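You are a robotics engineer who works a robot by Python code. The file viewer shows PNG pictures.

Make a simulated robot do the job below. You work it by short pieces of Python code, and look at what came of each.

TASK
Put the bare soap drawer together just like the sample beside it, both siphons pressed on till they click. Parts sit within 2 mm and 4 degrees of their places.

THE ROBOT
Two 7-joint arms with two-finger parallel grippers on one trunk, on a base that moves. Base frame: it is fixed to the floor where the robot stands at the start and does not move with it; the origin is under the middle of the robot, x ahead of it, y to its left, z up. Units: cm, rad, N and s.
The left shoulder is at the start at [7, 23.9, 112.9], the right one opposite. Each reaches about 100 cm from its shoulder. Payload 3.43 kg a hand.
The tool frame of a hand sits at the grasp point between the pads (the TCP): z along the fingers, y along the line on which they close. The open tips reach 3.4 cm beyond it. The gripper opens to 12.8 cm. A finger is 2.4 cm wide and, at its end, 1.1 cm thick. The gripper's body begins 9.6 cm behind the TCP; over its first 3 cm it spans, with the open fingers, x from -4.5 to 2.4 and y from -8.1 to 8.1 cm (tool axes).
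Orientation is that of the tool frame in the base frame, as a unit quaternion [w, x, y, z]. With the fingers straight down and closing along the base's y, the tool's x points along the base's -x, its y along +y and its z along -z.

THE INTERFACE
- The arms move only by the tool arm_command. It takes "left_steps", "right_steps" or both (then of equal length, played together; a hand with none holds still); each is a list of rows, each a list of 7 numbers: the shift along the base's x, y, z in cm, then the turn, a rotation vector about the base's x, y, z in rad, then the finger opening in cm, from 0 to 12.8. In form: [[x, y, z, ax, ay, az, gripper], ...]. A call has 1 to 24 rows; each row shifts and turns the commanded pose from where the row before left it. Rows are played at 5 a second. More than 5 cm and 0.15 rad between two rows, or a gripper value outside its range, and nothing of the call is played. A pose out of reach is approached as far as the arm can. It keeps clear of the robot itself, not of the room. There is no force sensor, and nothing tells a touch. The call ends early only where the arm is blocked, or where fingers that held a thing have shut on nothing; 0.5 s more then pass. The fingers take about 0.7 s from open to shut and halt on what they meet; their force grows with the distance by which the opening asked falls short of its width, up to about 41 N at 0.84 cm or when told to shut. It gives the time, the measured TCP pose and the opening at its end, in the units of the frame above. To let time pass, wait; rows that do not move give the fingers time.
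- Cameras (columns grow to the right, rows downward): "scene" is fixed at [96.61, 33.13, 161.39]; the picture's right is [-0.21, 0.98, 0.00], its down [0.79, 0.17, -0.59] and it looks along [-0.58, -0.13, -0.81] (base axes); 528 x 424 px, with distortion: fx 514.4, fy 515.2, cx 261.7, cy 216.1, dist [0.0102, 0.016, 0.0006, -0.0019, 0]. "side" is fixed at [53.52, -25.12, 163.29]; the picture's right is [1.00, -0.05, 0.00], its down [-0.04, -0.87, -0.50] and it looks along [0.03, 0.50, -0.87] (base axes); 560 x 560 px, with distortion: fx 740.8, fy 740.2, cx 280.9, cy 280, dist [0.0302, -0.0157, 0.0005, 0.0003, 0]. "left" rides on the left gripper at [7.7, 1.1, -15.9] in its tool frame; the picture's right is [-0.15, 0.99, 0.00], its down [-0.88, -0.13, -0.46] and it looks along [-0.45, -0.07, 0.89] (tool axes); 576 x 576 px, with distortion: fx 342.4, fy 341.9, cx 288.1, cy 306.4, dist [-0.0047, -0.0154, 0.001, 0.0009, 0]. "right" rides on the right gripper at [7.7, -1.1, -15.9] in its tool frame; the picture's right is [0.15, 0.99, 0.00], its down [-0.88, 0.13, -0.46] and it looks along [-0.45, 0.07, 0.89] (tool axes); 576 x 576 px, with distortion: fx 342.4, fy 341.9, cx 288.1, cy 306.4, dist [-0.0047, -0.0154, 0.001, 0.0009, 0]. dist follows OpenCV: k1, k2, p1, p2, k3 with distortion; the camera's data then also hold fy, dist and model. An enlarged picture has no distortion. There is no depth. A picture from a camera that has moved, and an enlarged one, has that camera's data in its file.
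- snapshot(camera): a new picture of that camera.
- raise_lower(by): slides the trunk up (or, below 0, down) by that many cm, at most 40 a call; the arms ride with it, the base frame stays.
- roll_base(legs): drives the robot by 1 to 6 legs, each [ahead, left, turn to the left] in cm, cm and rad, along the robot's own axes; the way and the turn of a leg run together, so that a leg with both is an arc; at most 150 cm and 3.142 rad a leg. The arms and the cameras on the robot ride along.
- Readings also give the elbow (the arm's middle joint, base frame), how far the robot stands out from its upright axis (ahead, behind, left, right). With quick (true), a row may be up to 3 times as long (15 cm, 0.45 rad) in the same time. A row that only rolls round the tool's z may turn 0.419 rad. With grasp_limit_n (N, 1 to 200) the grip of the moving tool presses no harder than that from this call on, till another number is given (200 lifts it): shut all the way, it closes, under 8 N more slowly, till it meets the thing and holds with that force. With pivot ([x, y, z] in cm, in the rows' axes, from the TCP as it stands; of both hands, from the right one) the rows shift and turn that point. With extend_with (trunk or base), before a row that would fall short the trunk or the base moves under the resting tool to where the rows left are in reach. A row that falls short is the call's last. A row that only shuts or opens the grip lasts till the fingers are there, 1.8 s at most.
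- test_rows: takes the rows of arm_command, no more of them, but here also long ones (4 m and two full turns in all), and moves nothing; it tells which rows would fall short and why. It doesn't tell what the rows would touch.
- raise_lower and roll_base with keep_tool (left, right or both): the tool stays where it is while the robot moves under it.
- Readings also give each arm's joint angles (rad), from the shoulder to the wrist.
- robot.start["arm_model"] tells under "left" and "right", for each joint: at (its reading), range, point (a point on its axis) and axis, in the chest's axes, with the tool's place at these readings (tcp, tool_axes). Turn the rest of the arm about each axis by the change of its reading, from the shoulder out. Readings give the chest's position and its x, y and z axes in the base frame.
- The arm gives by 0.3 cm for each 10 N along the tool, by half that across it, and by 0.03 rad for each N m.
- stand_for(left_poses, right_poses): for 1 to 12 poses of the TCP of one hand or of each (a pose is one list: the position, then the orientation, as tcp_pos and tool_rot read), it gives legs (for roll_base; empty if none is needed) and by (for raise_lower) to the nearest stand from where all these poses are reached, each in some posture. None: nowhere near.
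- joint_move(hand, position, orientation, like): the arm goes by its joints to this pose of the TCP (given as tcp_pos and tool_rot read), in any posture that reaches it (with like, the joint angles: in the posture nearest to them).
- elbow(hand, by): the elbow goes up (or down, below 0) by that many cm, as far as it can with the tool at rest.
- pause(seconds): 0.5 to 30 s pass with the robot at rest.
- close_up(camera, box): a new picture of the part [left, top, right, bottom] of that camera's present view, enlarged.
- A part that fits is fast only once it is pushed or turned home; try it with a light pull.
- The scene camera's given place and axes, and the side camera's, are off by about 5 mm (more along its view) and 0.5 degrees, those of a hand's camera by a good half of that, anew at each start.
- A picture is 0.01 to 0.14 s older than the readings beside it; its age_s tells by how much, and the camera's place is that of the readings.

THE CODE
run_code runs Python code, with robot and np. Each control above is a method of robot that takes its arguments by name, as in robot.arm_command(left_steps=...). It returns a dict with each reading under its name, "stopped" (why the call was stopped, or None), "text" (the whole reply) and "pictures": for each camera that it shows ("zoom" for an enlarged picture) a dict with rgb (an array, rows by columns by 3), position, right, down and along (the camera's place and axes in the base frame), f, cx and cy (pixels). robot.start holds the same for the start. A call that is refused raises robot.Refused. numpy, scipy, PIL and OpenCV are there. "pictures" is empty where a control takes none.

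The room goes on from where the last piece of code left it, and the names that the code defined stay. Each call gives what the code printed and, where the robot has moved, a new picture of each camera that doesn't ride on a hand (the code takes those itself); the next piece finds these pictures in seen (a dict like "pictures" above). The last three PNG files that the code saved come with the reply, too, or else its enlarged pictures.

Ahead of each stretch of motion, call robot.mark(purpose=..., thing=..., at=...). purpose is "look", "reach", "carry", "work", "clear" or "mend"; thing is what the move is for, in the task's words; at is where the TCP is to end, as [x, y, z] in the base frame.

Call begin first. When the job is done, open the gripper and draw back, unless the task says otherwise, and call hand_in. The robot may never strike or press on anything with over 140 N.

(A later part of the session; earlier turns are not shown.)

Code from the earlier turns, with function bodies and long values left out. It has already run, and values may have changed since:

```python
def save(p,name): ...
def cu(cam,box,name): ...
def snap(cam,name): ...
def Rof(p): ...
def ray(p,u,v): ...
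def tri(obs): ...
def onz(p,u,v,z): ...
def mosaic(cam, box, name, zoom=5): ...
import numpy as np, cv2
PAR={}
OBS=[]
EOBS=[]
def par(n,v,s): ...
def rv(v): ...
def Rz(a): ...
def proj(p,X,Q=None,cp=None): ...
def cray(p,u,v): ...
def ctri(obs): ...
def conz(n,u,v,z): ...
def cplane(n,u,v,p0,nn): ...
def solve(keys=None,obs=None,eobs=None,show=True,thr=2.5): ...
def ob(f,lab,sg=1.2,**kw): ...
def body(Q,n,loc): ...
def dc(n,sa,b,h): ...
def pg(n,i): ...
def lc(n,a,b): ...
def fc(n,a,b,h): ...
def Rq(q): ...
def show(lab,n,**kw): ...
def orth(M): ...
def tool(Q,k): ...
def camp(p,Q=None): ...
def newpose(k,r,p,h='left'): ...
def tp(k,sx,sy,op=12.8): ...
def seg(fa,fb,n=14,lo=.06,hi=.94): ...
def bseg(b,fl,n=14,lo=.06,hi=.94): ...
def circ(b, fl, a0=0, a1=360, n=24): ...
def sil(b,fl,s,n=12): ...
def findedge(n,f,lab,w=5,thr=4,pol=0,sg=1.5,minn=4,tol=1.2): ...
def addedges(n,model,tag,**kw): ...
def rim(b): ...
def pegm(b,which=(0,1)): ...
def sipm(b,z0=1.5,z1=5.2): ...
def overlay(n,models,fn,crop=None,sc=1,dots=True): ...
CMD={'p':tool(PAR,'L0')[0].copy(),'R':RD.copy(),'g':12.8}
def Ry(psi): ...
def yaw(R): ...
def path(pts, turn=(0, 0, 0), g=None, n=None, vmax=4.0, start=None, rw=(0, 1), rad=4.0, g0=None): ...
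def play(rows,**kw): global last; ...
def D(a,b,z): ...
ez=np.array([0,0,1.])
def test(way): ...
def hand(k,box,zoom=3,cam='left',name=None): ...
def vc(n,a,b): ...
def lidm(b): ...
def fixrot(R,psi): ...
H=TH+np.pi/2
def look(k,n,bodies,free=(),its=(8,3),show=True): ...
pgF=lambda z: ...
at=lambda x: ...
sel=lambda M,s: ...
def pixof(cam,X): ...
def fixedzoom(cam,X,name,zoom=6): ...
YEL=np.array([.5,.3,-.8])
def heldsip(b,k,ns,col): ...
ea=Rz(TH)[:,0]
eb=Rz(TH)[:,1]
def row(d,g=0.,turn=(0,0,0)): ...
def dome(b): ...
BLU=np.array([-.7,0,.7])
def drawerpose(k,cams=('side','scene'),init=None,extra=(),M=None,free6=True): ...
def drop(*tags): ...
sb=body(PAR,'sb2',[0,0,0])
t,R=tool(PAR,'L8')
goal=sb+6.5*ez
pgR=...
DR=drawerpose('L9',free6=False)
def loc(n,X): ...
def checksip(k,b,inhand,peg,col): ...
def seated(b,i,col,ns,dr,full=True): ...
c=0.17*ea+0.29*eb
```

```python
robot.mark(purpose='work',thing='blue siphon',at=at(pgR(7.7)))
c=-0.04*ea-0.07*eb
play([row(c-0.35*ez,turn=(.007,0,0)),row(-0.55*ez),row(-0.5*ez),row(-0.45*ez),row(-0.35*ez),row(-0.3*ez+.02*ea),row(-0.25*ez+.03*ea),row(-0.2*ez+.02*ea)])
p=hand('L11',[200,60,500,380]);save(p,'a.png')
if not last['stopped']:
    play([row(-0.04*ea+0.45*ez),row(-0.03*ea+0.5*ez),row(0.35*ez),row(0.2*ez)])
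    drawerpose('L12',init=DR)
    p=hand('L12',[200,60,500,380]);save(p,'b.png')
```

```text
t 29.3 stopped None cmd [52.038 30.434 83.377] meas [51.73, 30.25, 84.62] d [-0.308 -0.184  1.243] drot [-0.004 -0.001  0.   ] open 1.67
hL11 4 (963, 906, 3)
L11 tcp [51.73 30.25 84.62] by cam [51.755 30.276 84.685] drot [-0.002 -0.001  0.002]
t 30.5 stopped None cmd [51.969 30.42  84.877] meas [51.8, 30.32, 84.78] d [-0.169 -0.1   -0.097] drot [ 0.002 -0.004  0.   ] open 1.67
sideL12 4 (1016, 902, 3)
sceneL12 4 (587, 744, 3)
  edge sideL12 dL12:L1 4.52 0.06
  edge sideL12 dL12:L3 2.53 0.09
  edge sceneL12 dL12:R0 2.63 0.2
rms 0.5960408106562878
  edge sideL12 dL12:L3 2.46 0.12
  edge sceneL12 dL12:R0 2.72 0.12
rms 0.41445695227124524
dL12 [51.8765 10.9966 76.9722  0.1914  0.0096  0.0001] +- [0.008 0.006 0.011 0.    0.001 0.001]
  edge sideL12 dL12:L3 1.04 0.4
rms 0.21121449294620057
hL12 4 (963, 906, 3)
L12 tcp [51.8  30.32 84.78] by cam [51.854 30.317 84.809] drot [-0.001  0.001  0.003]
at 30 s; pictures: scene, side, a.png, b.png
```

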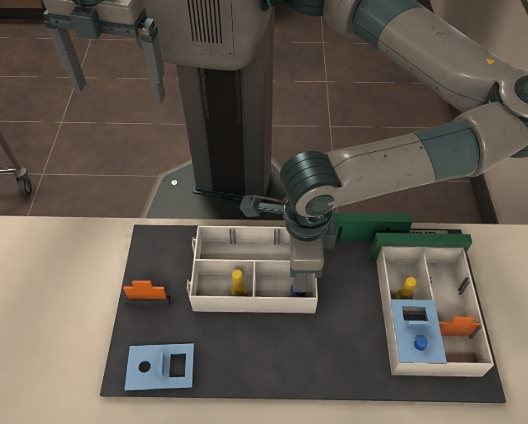

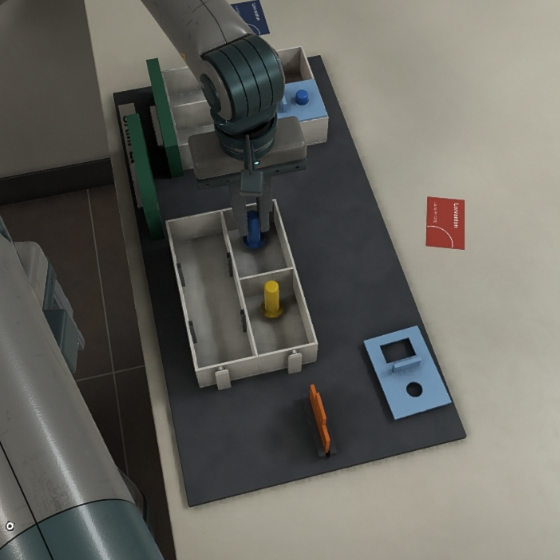

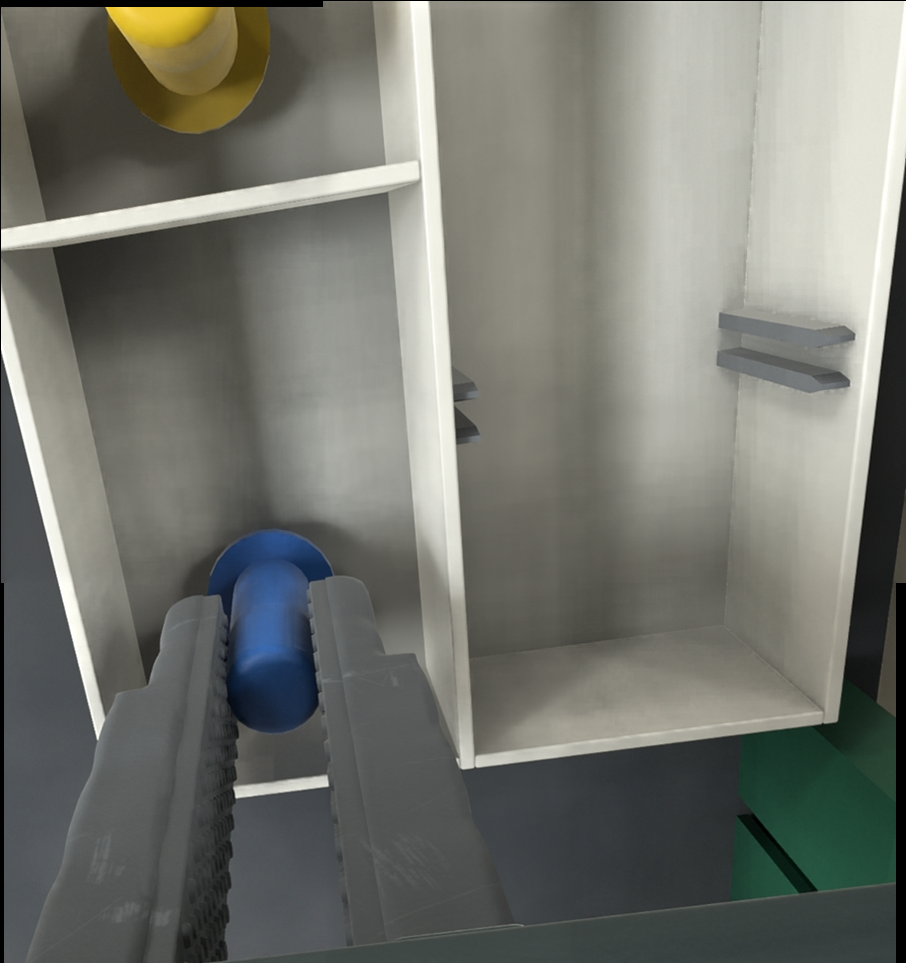

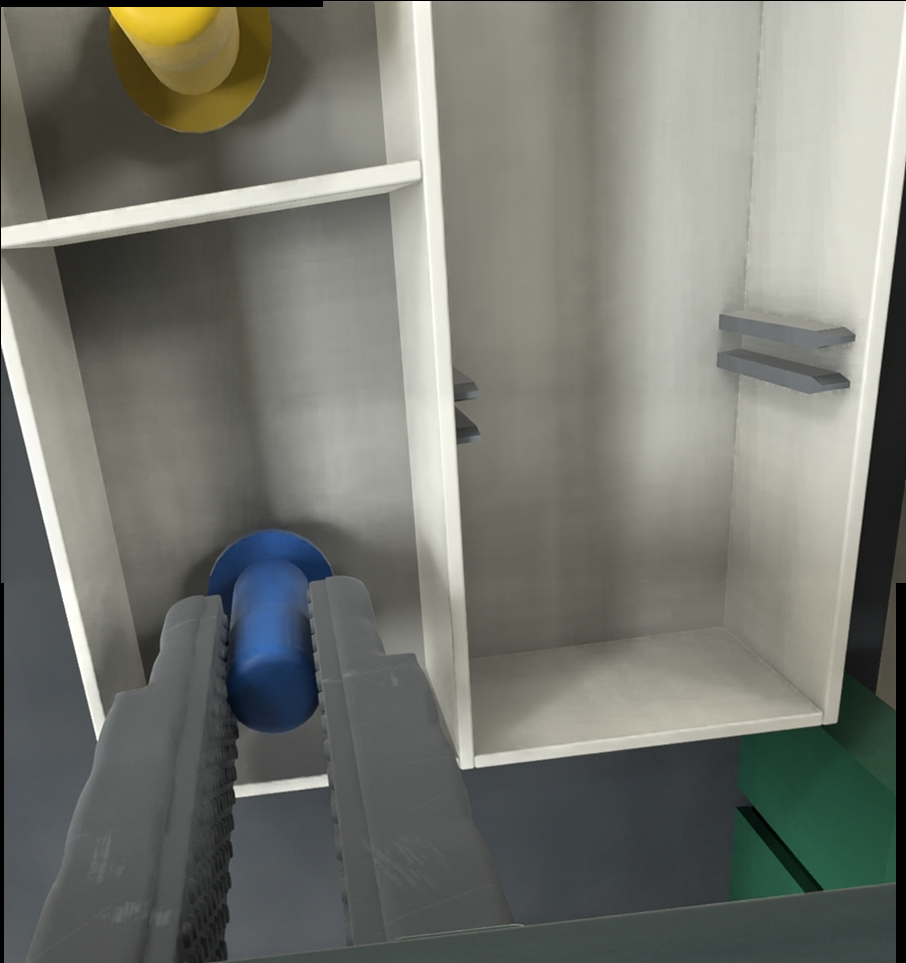

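```python
drop('hb2','hL10','L10','L11','L12','dL12')
play([row(-0.27*ez),row(-0.25*ez)])
dv=body(PAR,'dv',[0,0,0]);off=np.array([.10,.0,-.18])
robot.mark(purpose='clear',thing='blue siphon',at=at(pgR(13)))
play([row((0,0,0),g=3.2)])
robot.mark(purpose='reach',thing='orange divider',at=at(dv+7.9*ez))
play(path([CMD['p']+5.8*ez,dv+13.2*ez+off,dv+11.5*ez+off],turn=(-.004,0,0),vmax=3.8,rad=[2.3,1.7]))
p=hand('L13',[60,130,460,420])
def divm(b):
    M=[]
    for s in (1,-1):
        for e in (1,-1):
            M.append(('v%d%d'%(e,s),bseg(b,lambda Q,s=s,e=e:((e*Q['vd'][0],s*Q['vd'][1],0.3),(e*Q['vd'][0],s*Q['vd'][1],Q['vd'][2])))))
            M.append(('t%d%d'%(e,s),bseg(b,lambda Q,s=s,e=e:((e*Q['vd'][0],s*Q['vd'][1],Q['vd'][2]),(e*1.7,s*Q['vd'][1],Q['vd'][2])),n=8)))
        M.append(('b%d'%s,bseg(b,lambda Q,s=s:((-Q['vd'][0],s*Q['vd'][1],0),(Q['vd'][0],s*Q['vd'][1],0)))))
    return M
overlay('hL13',divm('dv')+lidm('lid'),'a.png')
```

```text
t 31.1 stopped None cmd [51.969 30.42  84.357] meas [51.78, 30.4, 84.72] d [-0.189 -0.02   0.363] drot [-0.006 -0.005  0.002] open 1.67
t 31.8 stopped None cmd [51.969 30.42  84.357] meas [51.76, 30.28, 84.35] d [-0.209 -0.14  -0.007] drot [-0.001  0.002  0.   ] open 3.16
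t 35.6 stopped None cmd [58.953  3.949 88.281] meas [58.9, 3.99, 88.63] d [-0.053  0.041  0.349] drot [0.003 0.002 0.   ] open 3.16
hL13 6 (875, 1203, 3)
L13 tcp [58.9   3.99 88.63] by cam [58.923  3.855 88.549] drot [-0.    -0.002  0.002]
at 36 s; pictures: scene, side, a.png
```

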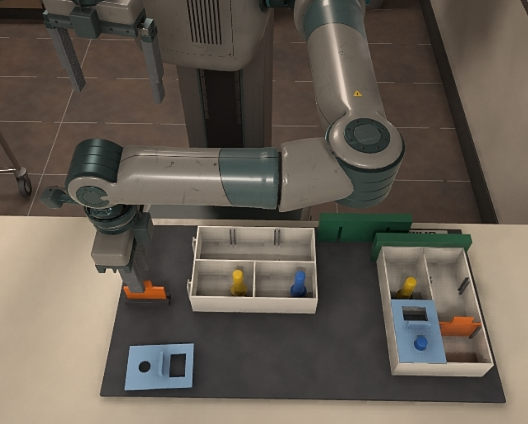

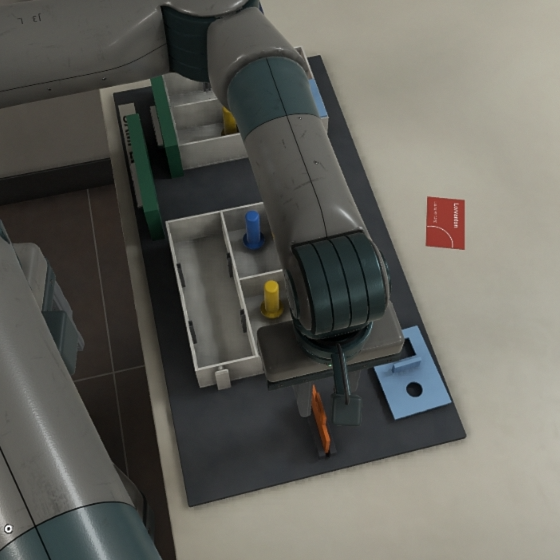

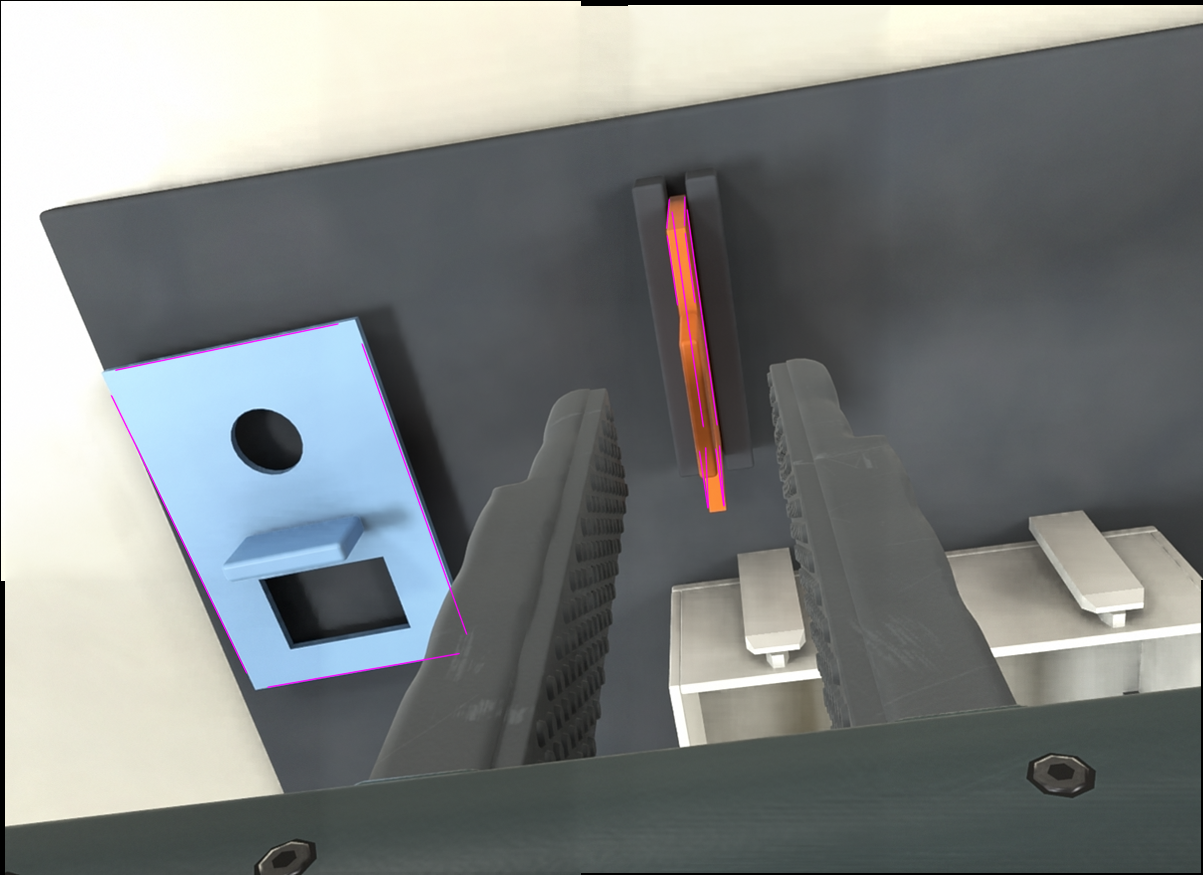

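```python
DR=drawerpose('L13',init=DR,free6=False)
seated('my',1,YEL,['sideL13','sceneL13'],DR) if drop('my') is None else 0
seated('mb',2,BLU,['sideL13','sceneL13'],DR)
ob(lc('lid',-1,-1),'lB',sg=2,hL13=(255,690));ob(lc('lid',1,1),'lD',sg=2,hL13=(356,320));ob(lc('lid',-1,1),'lC',sg=2,hL13=(102,373))
ob(vc('dv',-1,1),'v',sg=2,hL13=(686,229));ob(vc('dv',-1,-1),'v',sg=2,hL13=(668,231));ob(vc('dv',1,-1),'v',sg=2,hL13=(709,512));ob(vc('dv',1,1),'v',sg=2,hL13=(726,510))
ob(dc(DR,1,0,1),'FR',sg=2,hL13=(669,686));ob(dc(DR,1,0,0),'FRb',sg=2,hL13=(671,586));ob(dc(DR,-1,0,0),'FLb',sg=2,hL13=(1155,526))
look('L13','hL13',[(DR,sel(rim(DR),'o0 L0 F0'),dict(thr=6,minn=4))],its=(4,3))
t,R=tool(PAR,'L13');print(loc('dv',t),fixrot(R,PAR['dv'][2]))
# guide tips
for lab,o in [('Lf',[('hL9',951,532),('sc0',519,75)]),('Lr',[('hL9',949,570),('sc0',539,75)])]:
    x,e=ctri(o);print(lab,loc('dr',x),e)
for u,v in [(951,532),(949,570),(647,579),(648,612)]: print(loc('dL9',conz('hL9',u,v,PAR['mat'][0]+5.2)))
for u,v in [(856,515),(856,528),(855,547),(855,560)]: print('foot',loc('dL9',conz('hL9',u,v,PAR['mat'][0]+.3)))
show('s div top L front','sa',sd2=(760,102),sc2=(875,586),l2=(826,678))
show('s div top L rear','sa',sc2=(878,597),l2=(828,692))
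overlay('sideL13',rim(DR)+dome('my')+dome('mb'),'a.png')
```

```text
sideL13 4 (1016, 902, 3)
sceneL13 4 (587, 744, 3)
  edge sideL13 dL13:L1 4.5 0.07
  edge sideL13 dL13:L3 2.56 0.09
  edge sceneL13 dL13:L2 4.78 0.08
  edge sceneL13 dL13:L3 -3.76 0.1
  edge sceneL13 dL13:R0 2.12 0.2
rms 0.9225033818361597
  edge sideL13 dL13:L3 2.42 0.14
  edge sceneL13 dL13:R0 2.18 0.08
rms 0.3963855039275166
dL13 [51.8641 10.9917 76.9606  0.1916  0.      0.    ] +- [0.006 0.004 0.    0.    0.    0.   ]
  edge sideL13 dL13:L3 0.96 0.37
rms 0.21790346600692498
rms 0.32823919940788954
rms 0.3227602857081999
my [3.661 8.142 1.271]
  edge sideL13 mb:fb 0.85 0.58
rms 0.35911592571605044
  edge sideL13 mb:fb 0.85 0.53
rms 0.35230745265685964
mb [ 3.659 18.977  1.286]
rms 0.22041540236171037
L13 [ 0.0395 -0.0109  0.0181  0.0001 -0.0001  0.0002] +- [0.023 0.026 0.034 0.002 0.001 0.001]
rms 0.22066520090881683
[-0.056 -0.089 11.647] [-0.003 -0.002 -0.004]
Lf [-7.351 14.643  4.414] [0.01, 0.01]
Lr [-7.307 15.411  4.51 ] [0.02, 0.02]
[-7.054 14.531  5.2  ]
[-7.059 15.3    5.2  ]
[-0.603 14.526  5.2  ]
[-0.575 15.215  5.2  ]
foot [-6.7   14.454  0.3  ]
foot [-6.706 14.766  0.3  ]
foot [-6.689 15.225  0.3  ]
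foot [-6.696 15.546  0.3  ]
s div top L front [-7.158 14.795  5.296] [53.433 61.093 82.256] [0.02, 0.01, 0.02]
s div top L rear [-7.169 15.185  5.277] [53.813 61.181 82.238] [0.02, 0.02]
at 36 s; pictures: a.png
```

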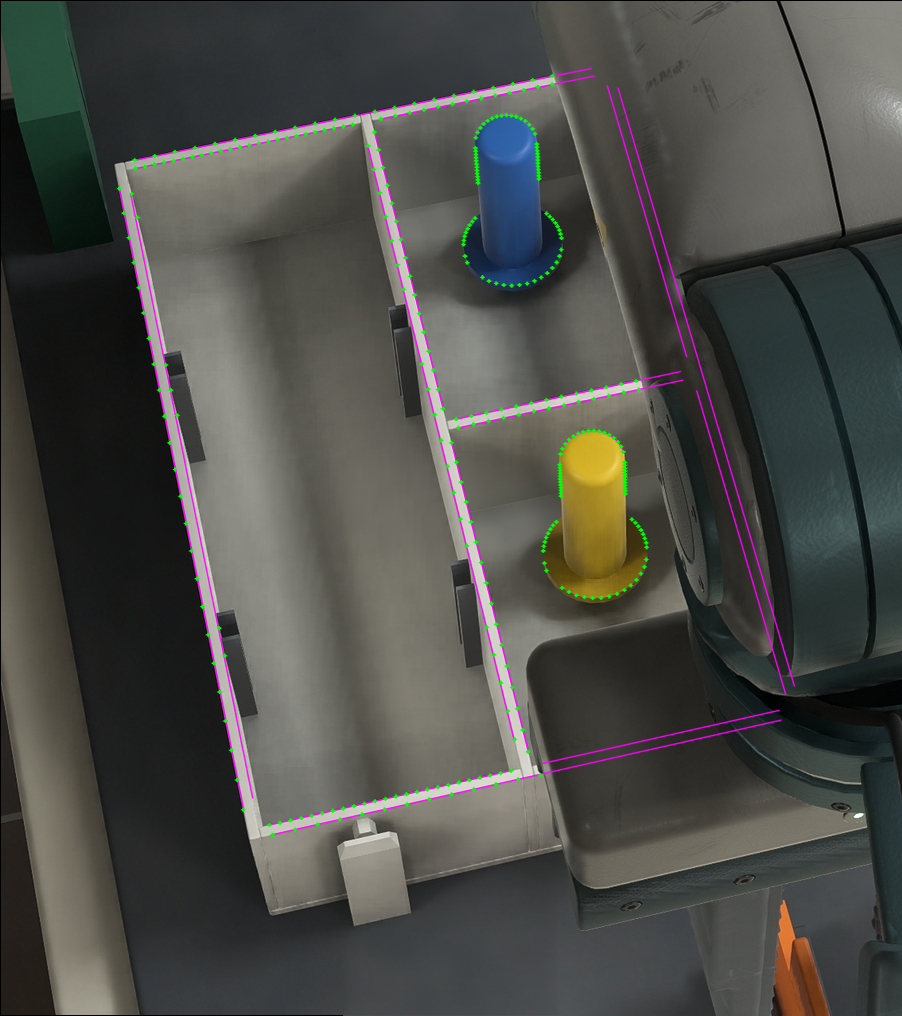

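```python
TH=PAR[DR][3];ea=Rz(TH)[:,0];eb=Rz(TH)[:,1]
def D(a,b,z): return body(PAR,DR,[a,b,z])
goal=dv+8.0*ez
play(path([CMD['p']+goal-t],turn=(-.002,-.002,-.004),g=1.8,n=5))
play([row((0,0,0))],grasp_limit_n=25)
if 0.1<last['left_opening']<0.6:
    L=8.0;off=np.array([.15,.1,-.15])
    robot.mark(purpose='carry',thing='orange divider',at=at(D(-3.67,15,L+.5)))
    play(path([CMD['p']+9.6*ez,D(-3.67,15,L+9.6)+off,D(-3.67,15,L+6.1)+off],turn=(0,0,TH+np.pi-PAR['dv'][2]),vmax=3.6,rad=[4,3],rw=(.2,.92)))
    p=hand('L14',[0,60,576,420],zoom=3)
    t,R=tool(PAR,'L14');par('hd',[*(t+R@[0,0,L]),yaw(R)%(2*np.pi),0,0],[.5,.5,.5,.03,.03,.03])
    overlay('hL14',rim(DR)+divm('hd'),'a.png',sc=.8)
    fixedzoom('side',D(-3.67,15,6.5),'sdL14');fixedzoom('scene',D(-3.67,15,6.5),'scL14')
    overlay('sdL14',[],'b.png',sc=1.5);overlay('scL14',[],'c.png',sc=1.5)
```

```text
t 37.2 stopped None cmd [58.856  3.987 84.634] meas [58.69, 3.86, 84.99] d [-0.166 -0.127  0.356] drot [-0.002  0.002  0.004] open 1.77
t 38.4 stopped None cmd [58.856  3.987 84.634] meas [58.73, 3.91, 84.99] d [-0.126 -0.077  0.356] drot [-0.002  0.002  0.004] open 0.31
t 43.4 stopped None cmd [45.554 25.118 90.911] meas [45.38, 24.95, 91.22] d [-0.174 -0.168  0.309] drot [-0.     0.     0.004] open 0.32
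hL14 8 (1092, 1746, 3)
L14 tcp [45.38 24.95 91.22] by cam [45.595 24.92  91.1  ] drot [-0.002 -0.001  0.001]
at 43 s; pictures: scene, side, a.png, b.png, c.png
```

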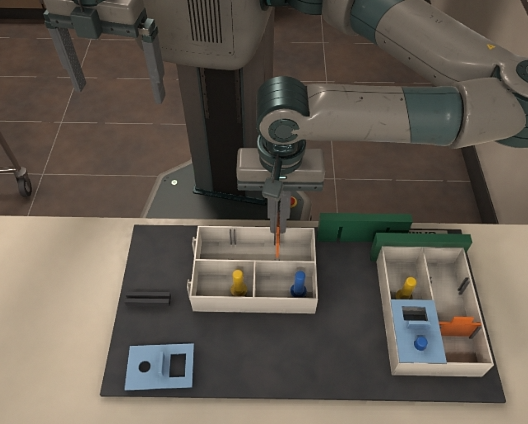

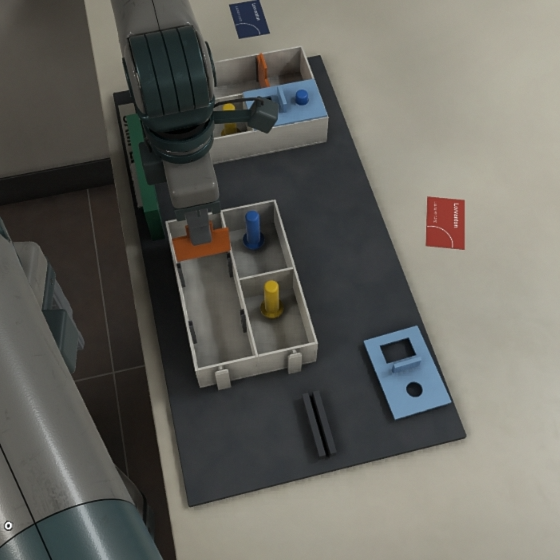

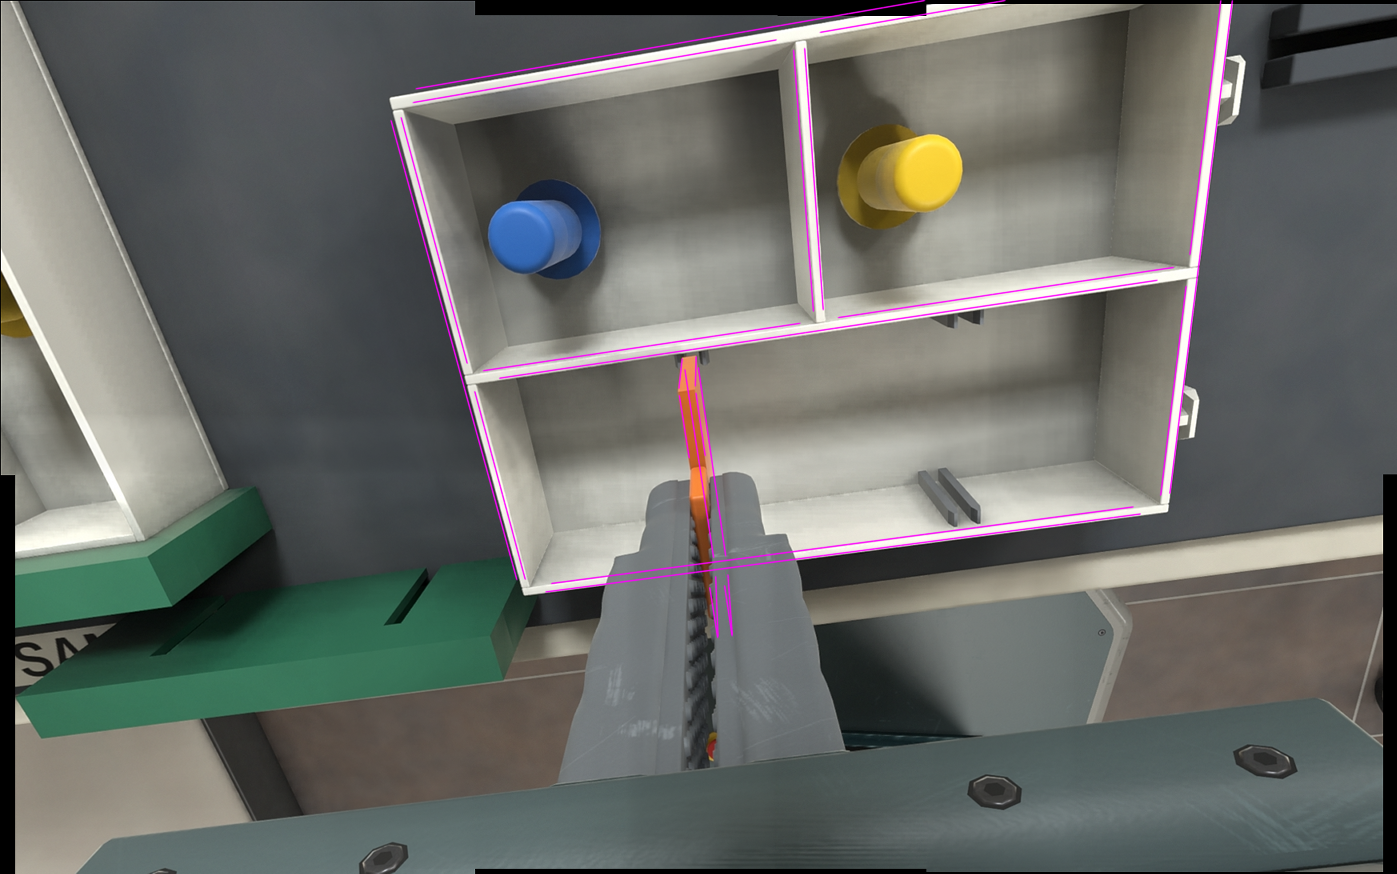

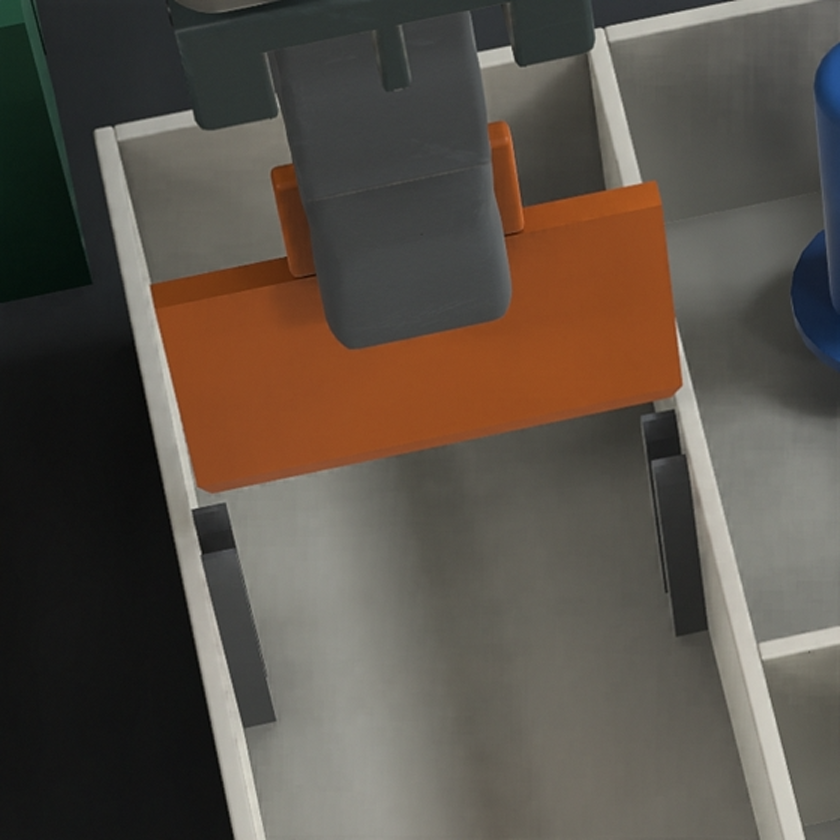

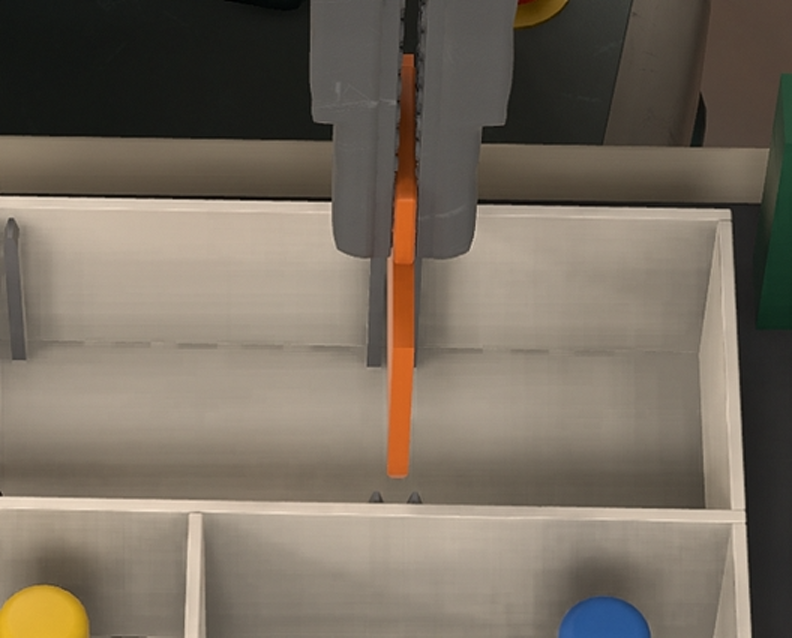

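```python
look('L14','hL14',[(DR,sel(rim(DR),'o0 o1 o2 o3 L1 F0 R2 L2 L0 F2'),dict(thr=6,minn=6))],its=(10,3))
u=lambda x,y,s=1.5:((x+.5)/s-.5,(y+.5)/s-.5)
n0=len(OBS)
ob(vc('hd',-1,-1),'hd',sdL14=u(657,181),scL14=u(414,348),hL14=u(679,391,.8))
ob(vc('hd',-1,1),'hd',sdL14=u(662,207),scL14=u(392,348),hL14=u(695,389,.8))
ob(vc('hd',1,-1),'hd',sdL14=u(151,284));ob(vc('hd',1,1),'hd',sdL14=u(157,311))
ORA=np.array([.75,-.15,-.6])
solve(keys=['hd'],obs=OBS[n0:],eobs=[])
for w in (4,3):
    addedges('sdL14',sel(divm('hd'),'v11 v-11 t1-1 t-1-1'),'hd',w=w,pol=ORA)
    addedges('scL14',sel(divm('hd'),'v-1-1'),'hd',w=w,pol=ORA)
    addedges('hL14',sel(divm('hd'),'v-1-1 t-1-1'),'hd',w=w,pol=ORA)
    solve(keys=['hd'],obs=OBS[n0:],eobs=[e for e in EOBS if e[5].startswith('hd:')])
for l in [(3.48,0,0),(-3.48,0,0),(0,0,0),(0,0,4.8)]: print(l,loc(DR,body(PAR,'hd',l)))
t,R=tool(PAR,'L14');print(loc(DR,t),fixrot(R,TH+np.pi),(PAR['hd'][:3]-t)@R)
overlay('sdL14',divm('hd')+rim(DR),'b.png',sc=1.5);overlay('scL14',divm('hd')+rim(DR),'c.png',sc=1.5);overlay('hL14',divm('hd')+rim(DR),'a.png',crop=(750,380,1000,630),sc=3)
```

```text
rms 0.17551205051693555
L14 [ 0.058   0.064   0.09    0.0013 -0.0011  0.0008] +- [0.014 0.016 0.012 0.001 0.001 0.001]
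rms 0.17354560937649635
hd [45.5795 25.0529 83.2518  3.3306  0.009  -0.0041] +- [0.097 0.149 0.081 0.015 0.027 0.022]
rms 0.40905868250910316
hd [45.5299 25.0151 83.2872  3.3377  0.0024  0.0054] +- [0.011 0.02  0.024 0.004 0.004 0.003]
rms 0.3592401759514445
hd [45.5299 25.0168 83.2872  3.3377  0.0027  0.0055] +- [0.011 0.02  0.024 0.004 0.004 0.003]
rms 0.36144650156691477
(3.48, 0, 0) [-7.027 14.959  6.343]
(-3.48, 0, 0) [-0.067 14.99   6.31 ]
(0, 0, 0) [-3.547 14.975  6.327]
(0, 0, 4.8) [-3.524 14.957 11.126]
[-3.535 14.954 14.29 ] [-0.001  0.003 -0.004] [-0.04  -0.02   7.963]
at 43 s; pictures: b.png, c.png, a.png
```

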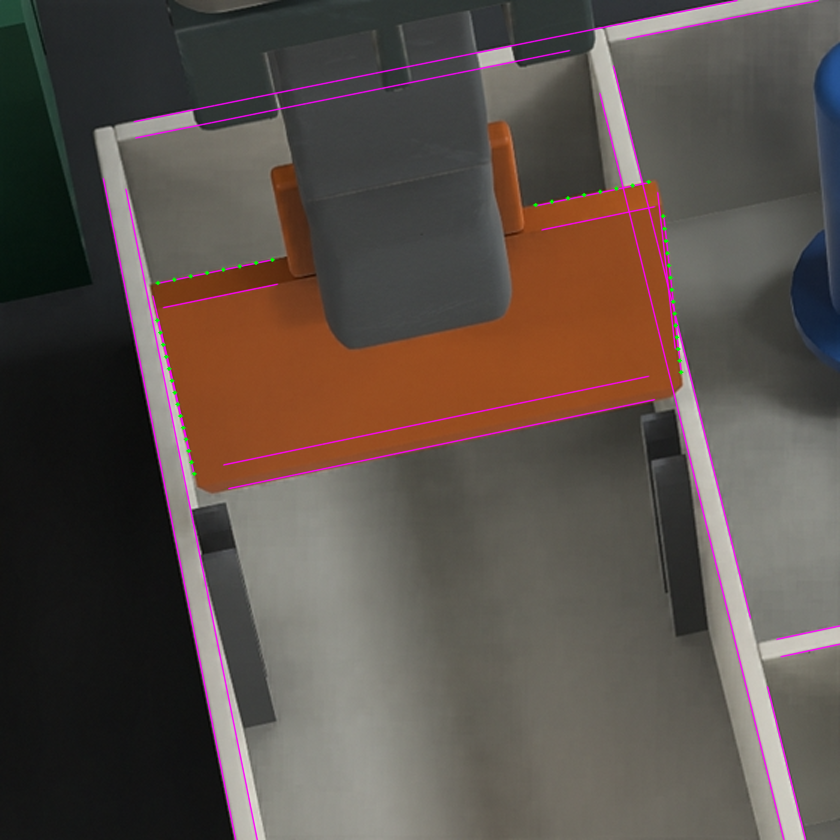

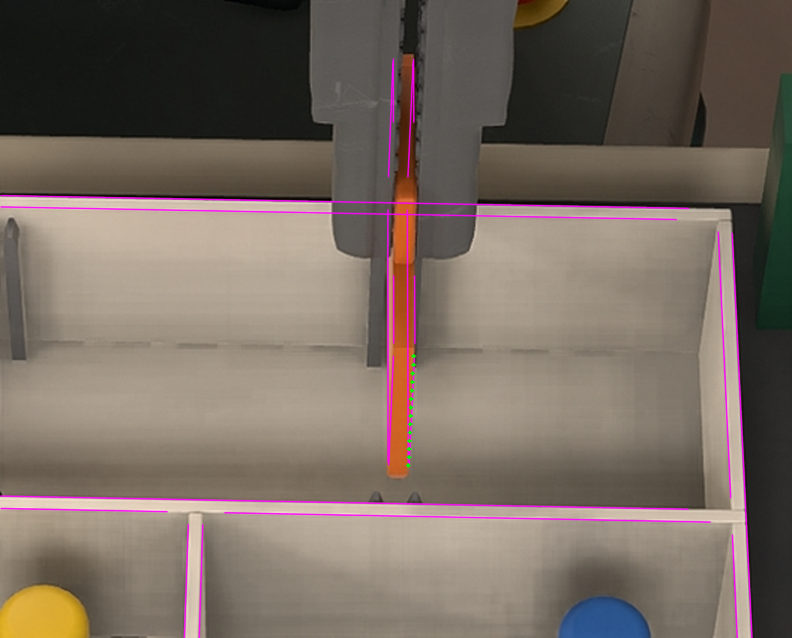

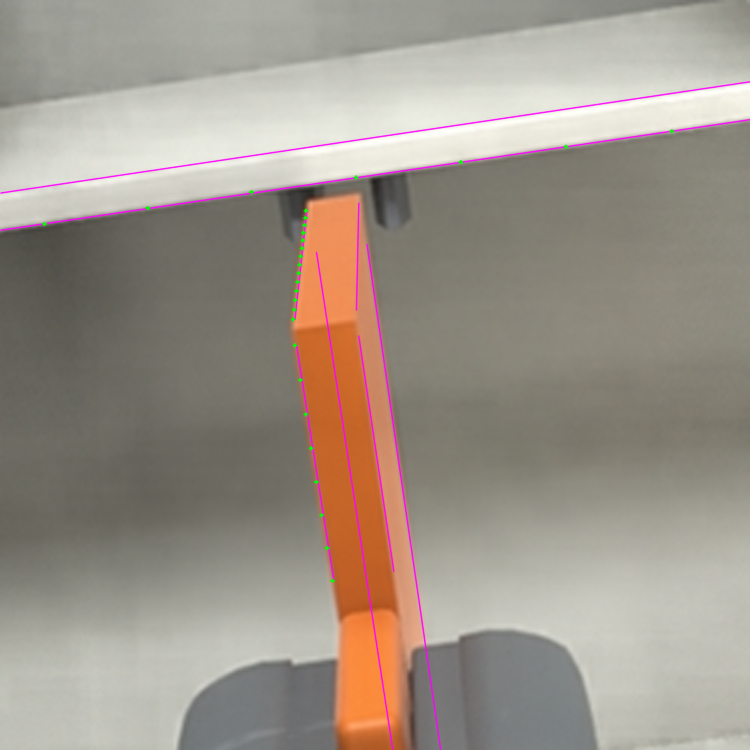

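```python
c=-0.13*ea+0.015*eb
play([row(c-0.2*ez,turn=(0,0,-.003)),row(-0.35*ez),row(-0.45*ez),row(-0.5*ez),row(-0.5*ez),row(-0.5*ez),row(-0.3*ez)])
def checkdiv(k):
    hand(k,[80,60,576,400],zoom=3);n='h'+k
    look(k,n,[(DR,sel(rim(DR),'o0 o1 o2 o3 L1 F0 R2 L2 L0 F2'),dict(thr=6,minn=6))],its=(10,3),show=False)
    t,R=tool(PAR,k);print('tcp',loc(DR,t),'bottom',loc(DR,t+R@[-.04,-.02,7.963]),fixrot(R,TH+np.pi))
    fixedzoom('side',D(-3.67,15,5),'sd'+k);fixedzoom('scene',D(-3.67,15,5),'sc'+k)
    overlay('sd'+k,rim(DR),'b.png',sc=1.3);overlay('sc'+k,rim(DR),'c.png',sc=1.3);overlay(n,[],'a.png',crop=(400,300,850,750),sc=1.5,dots=False)
checkdiv('L15')
```

```text
t 45.3 stopped None cmd [45.424 25.108 88.111] meas [45.27, 25.01, 88.43] d [-0.154 -0.098  0.319] drot [-0.005  0.002  0.001] open 0.32
hL15 6 (1030, 1500, 3)
L15 tcp [45.27 25.01 88.43] by cam [45.363 25.063 88.466] drot [-0.    -0.     0.001]
rms 0.14026548514242215
rms 0.13790995232635234
tcp [-3.702 15.036 11.539] bottom [-3.728 15.024  3.576] [0.004 0.002 0.003]
at 45 s; pictures: scene, side, b.png, c.png, a.png
```

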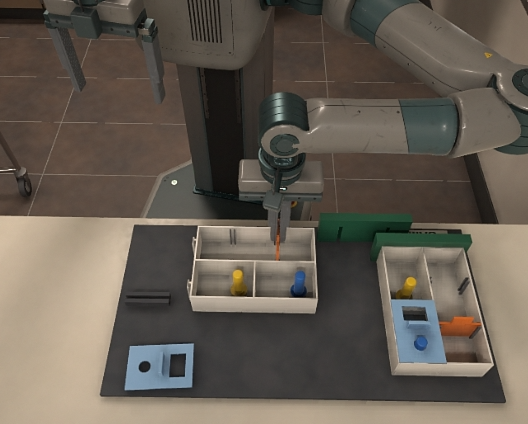

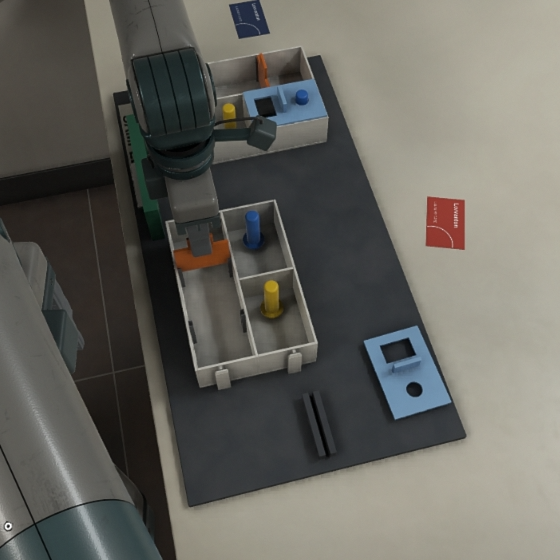

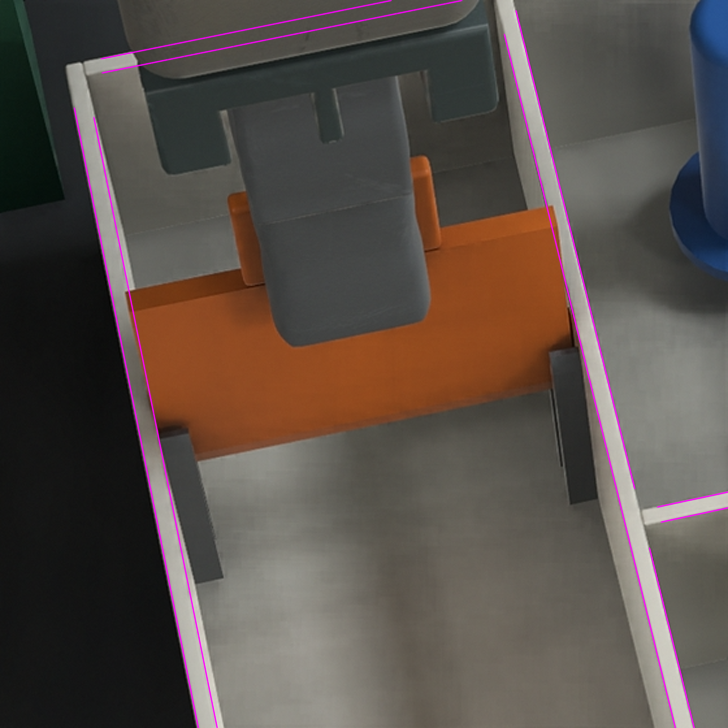

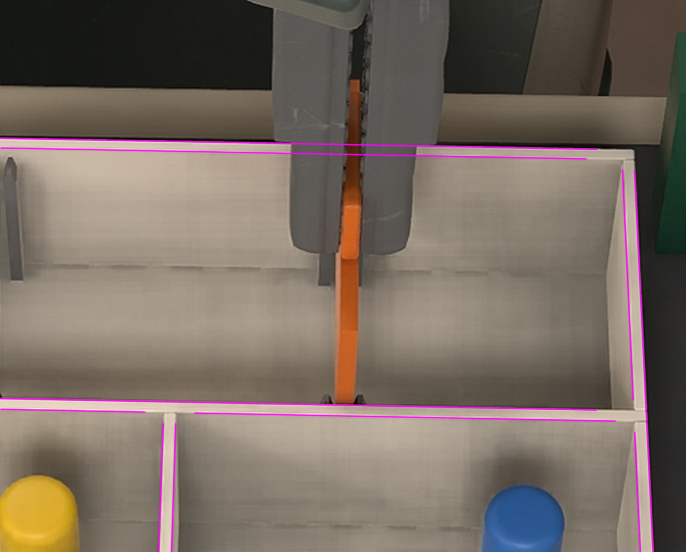

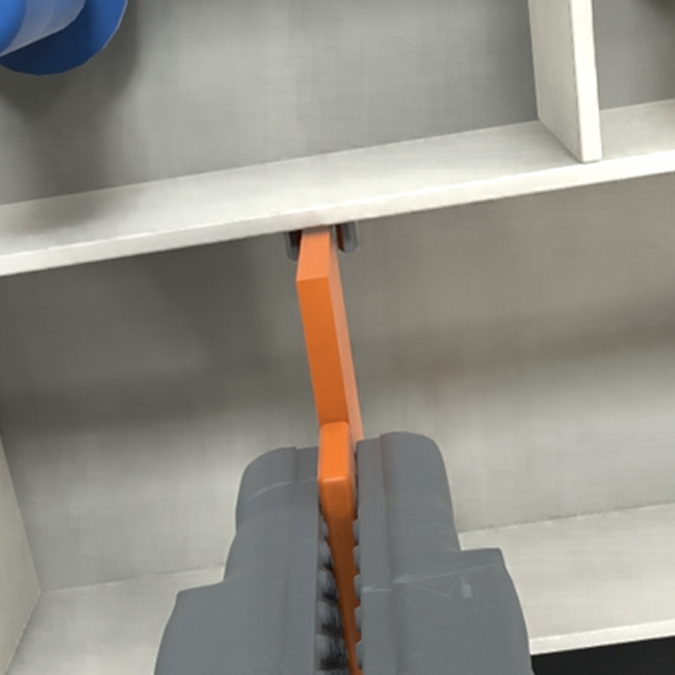

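```python
c=0.04*ea-0.02*eb
play([row(c-0.4*ez),row(-0.75*ez),row(-0.8*ez),row(-0.7*ez),row(-0.5*ez),row(-0.32*ez)])
checkdiv('L16')
```

```text
t 46.8 stopped None cmd [45.467 25.096 84.641] meas [45.23, 25.03, 85.27] d [-0.237 -0.066  0.629] drot [-0.002 -0.004 -0.001] open 0.32
hL16 6 (1030, 1500, 3)
L16 tcp [45.23 25.03 85.27] by cam [45.32  24.924 85.305] drot [0.001 0.003 0.   ]
rms 0.1627474780906474
rms 0.16797135058149248
tcp [-3.728 14.999  8.387] bottom [-3.72  15.01   0.424] [-0.     0.006  0.005]
at 47 s; pictures: scene, side, b.png, c.png, a.png
```

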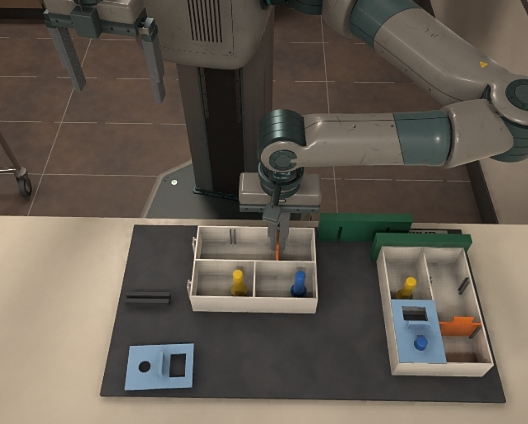

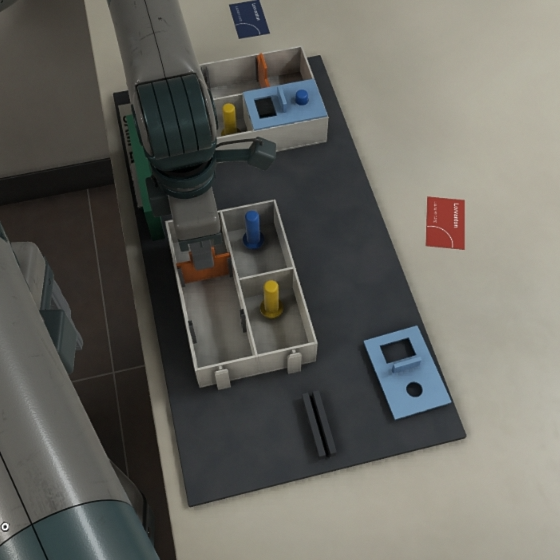

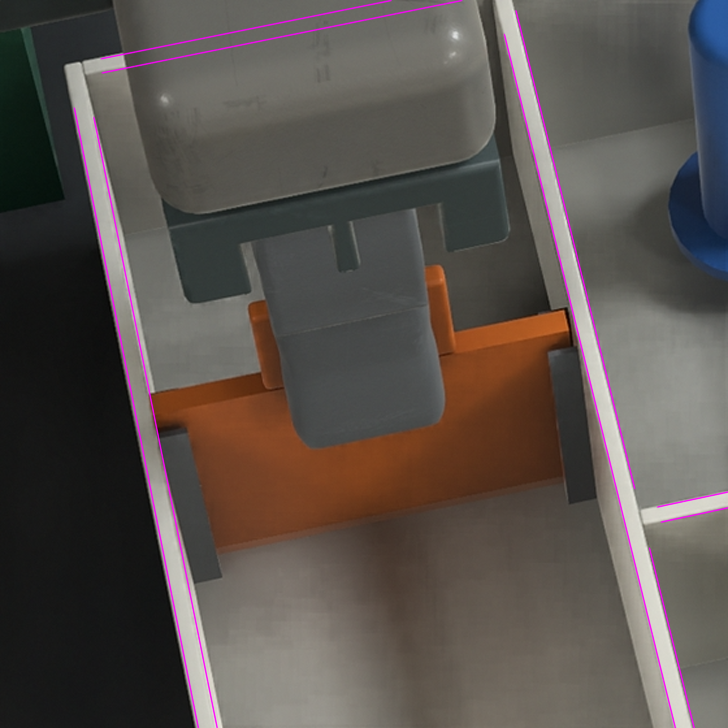

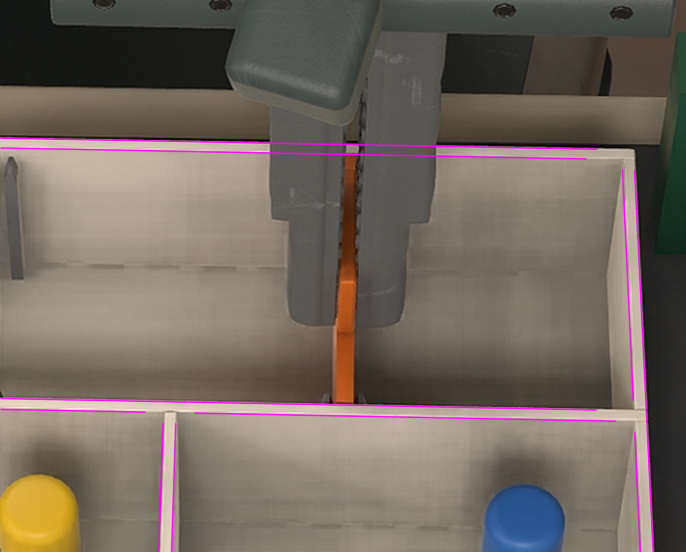

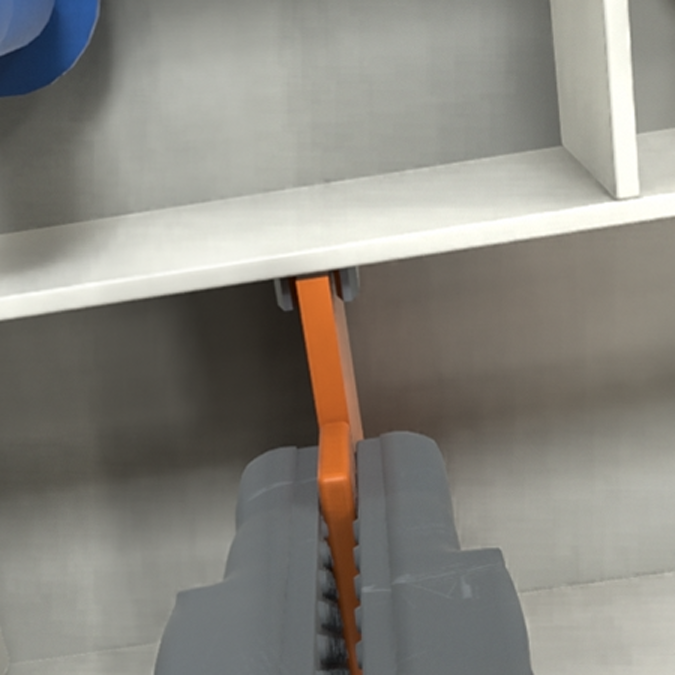

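```python
drop('hL15','hL16','L15','L16')
robot.mark(purpose='clear',thing='orange divider',at=at(D(-3.67,15,13.5)))
play([row(0.35*ez),row((0,0,0),g=2.4)])
lh=body(PAR,'lid',[0,-.43,0]);off=np.array([.12,.03,-.3])
robot.mark(purpose='reach',thing='blue lid',at=at(lh+4.5*ez))
play(path([CMD['p']+5.6*ez,lh+12.6*ez+off,lh+7.6*ez+off],turn=(0,0,PAR['lid'][2]-TH-np.pi+.003),vmax=3.8,rad=[2.3,4.5]))
p=hand('L17',[130,130,460,420])
overlay('hL17',lidm('lid'),'a.png')
```

```text
t 47.6 stopped None cmd [45.467 25.096 84.991] meas [45.4, 25.04, 85.06] d [-0.067 -0.056  0.069] drot [-0.002 -0.002 -0.001] open 2.45
t 51.3 stopped None cmd [70.269 10.694 84.261] meas [70.16, 10.45, 84.35] d [-0.109 -0.244  0.089] drot [ 0.001  0.003 -0.   ] open 2.45
hL17 4 (871, 992, 3)
L17 tcp [70.16 10.45 84.35] by cam [70.312 10.303 84.447] drot [ 0.001 -0.002  0.003]
at 51 s; pictures: scene, side, a.png
```

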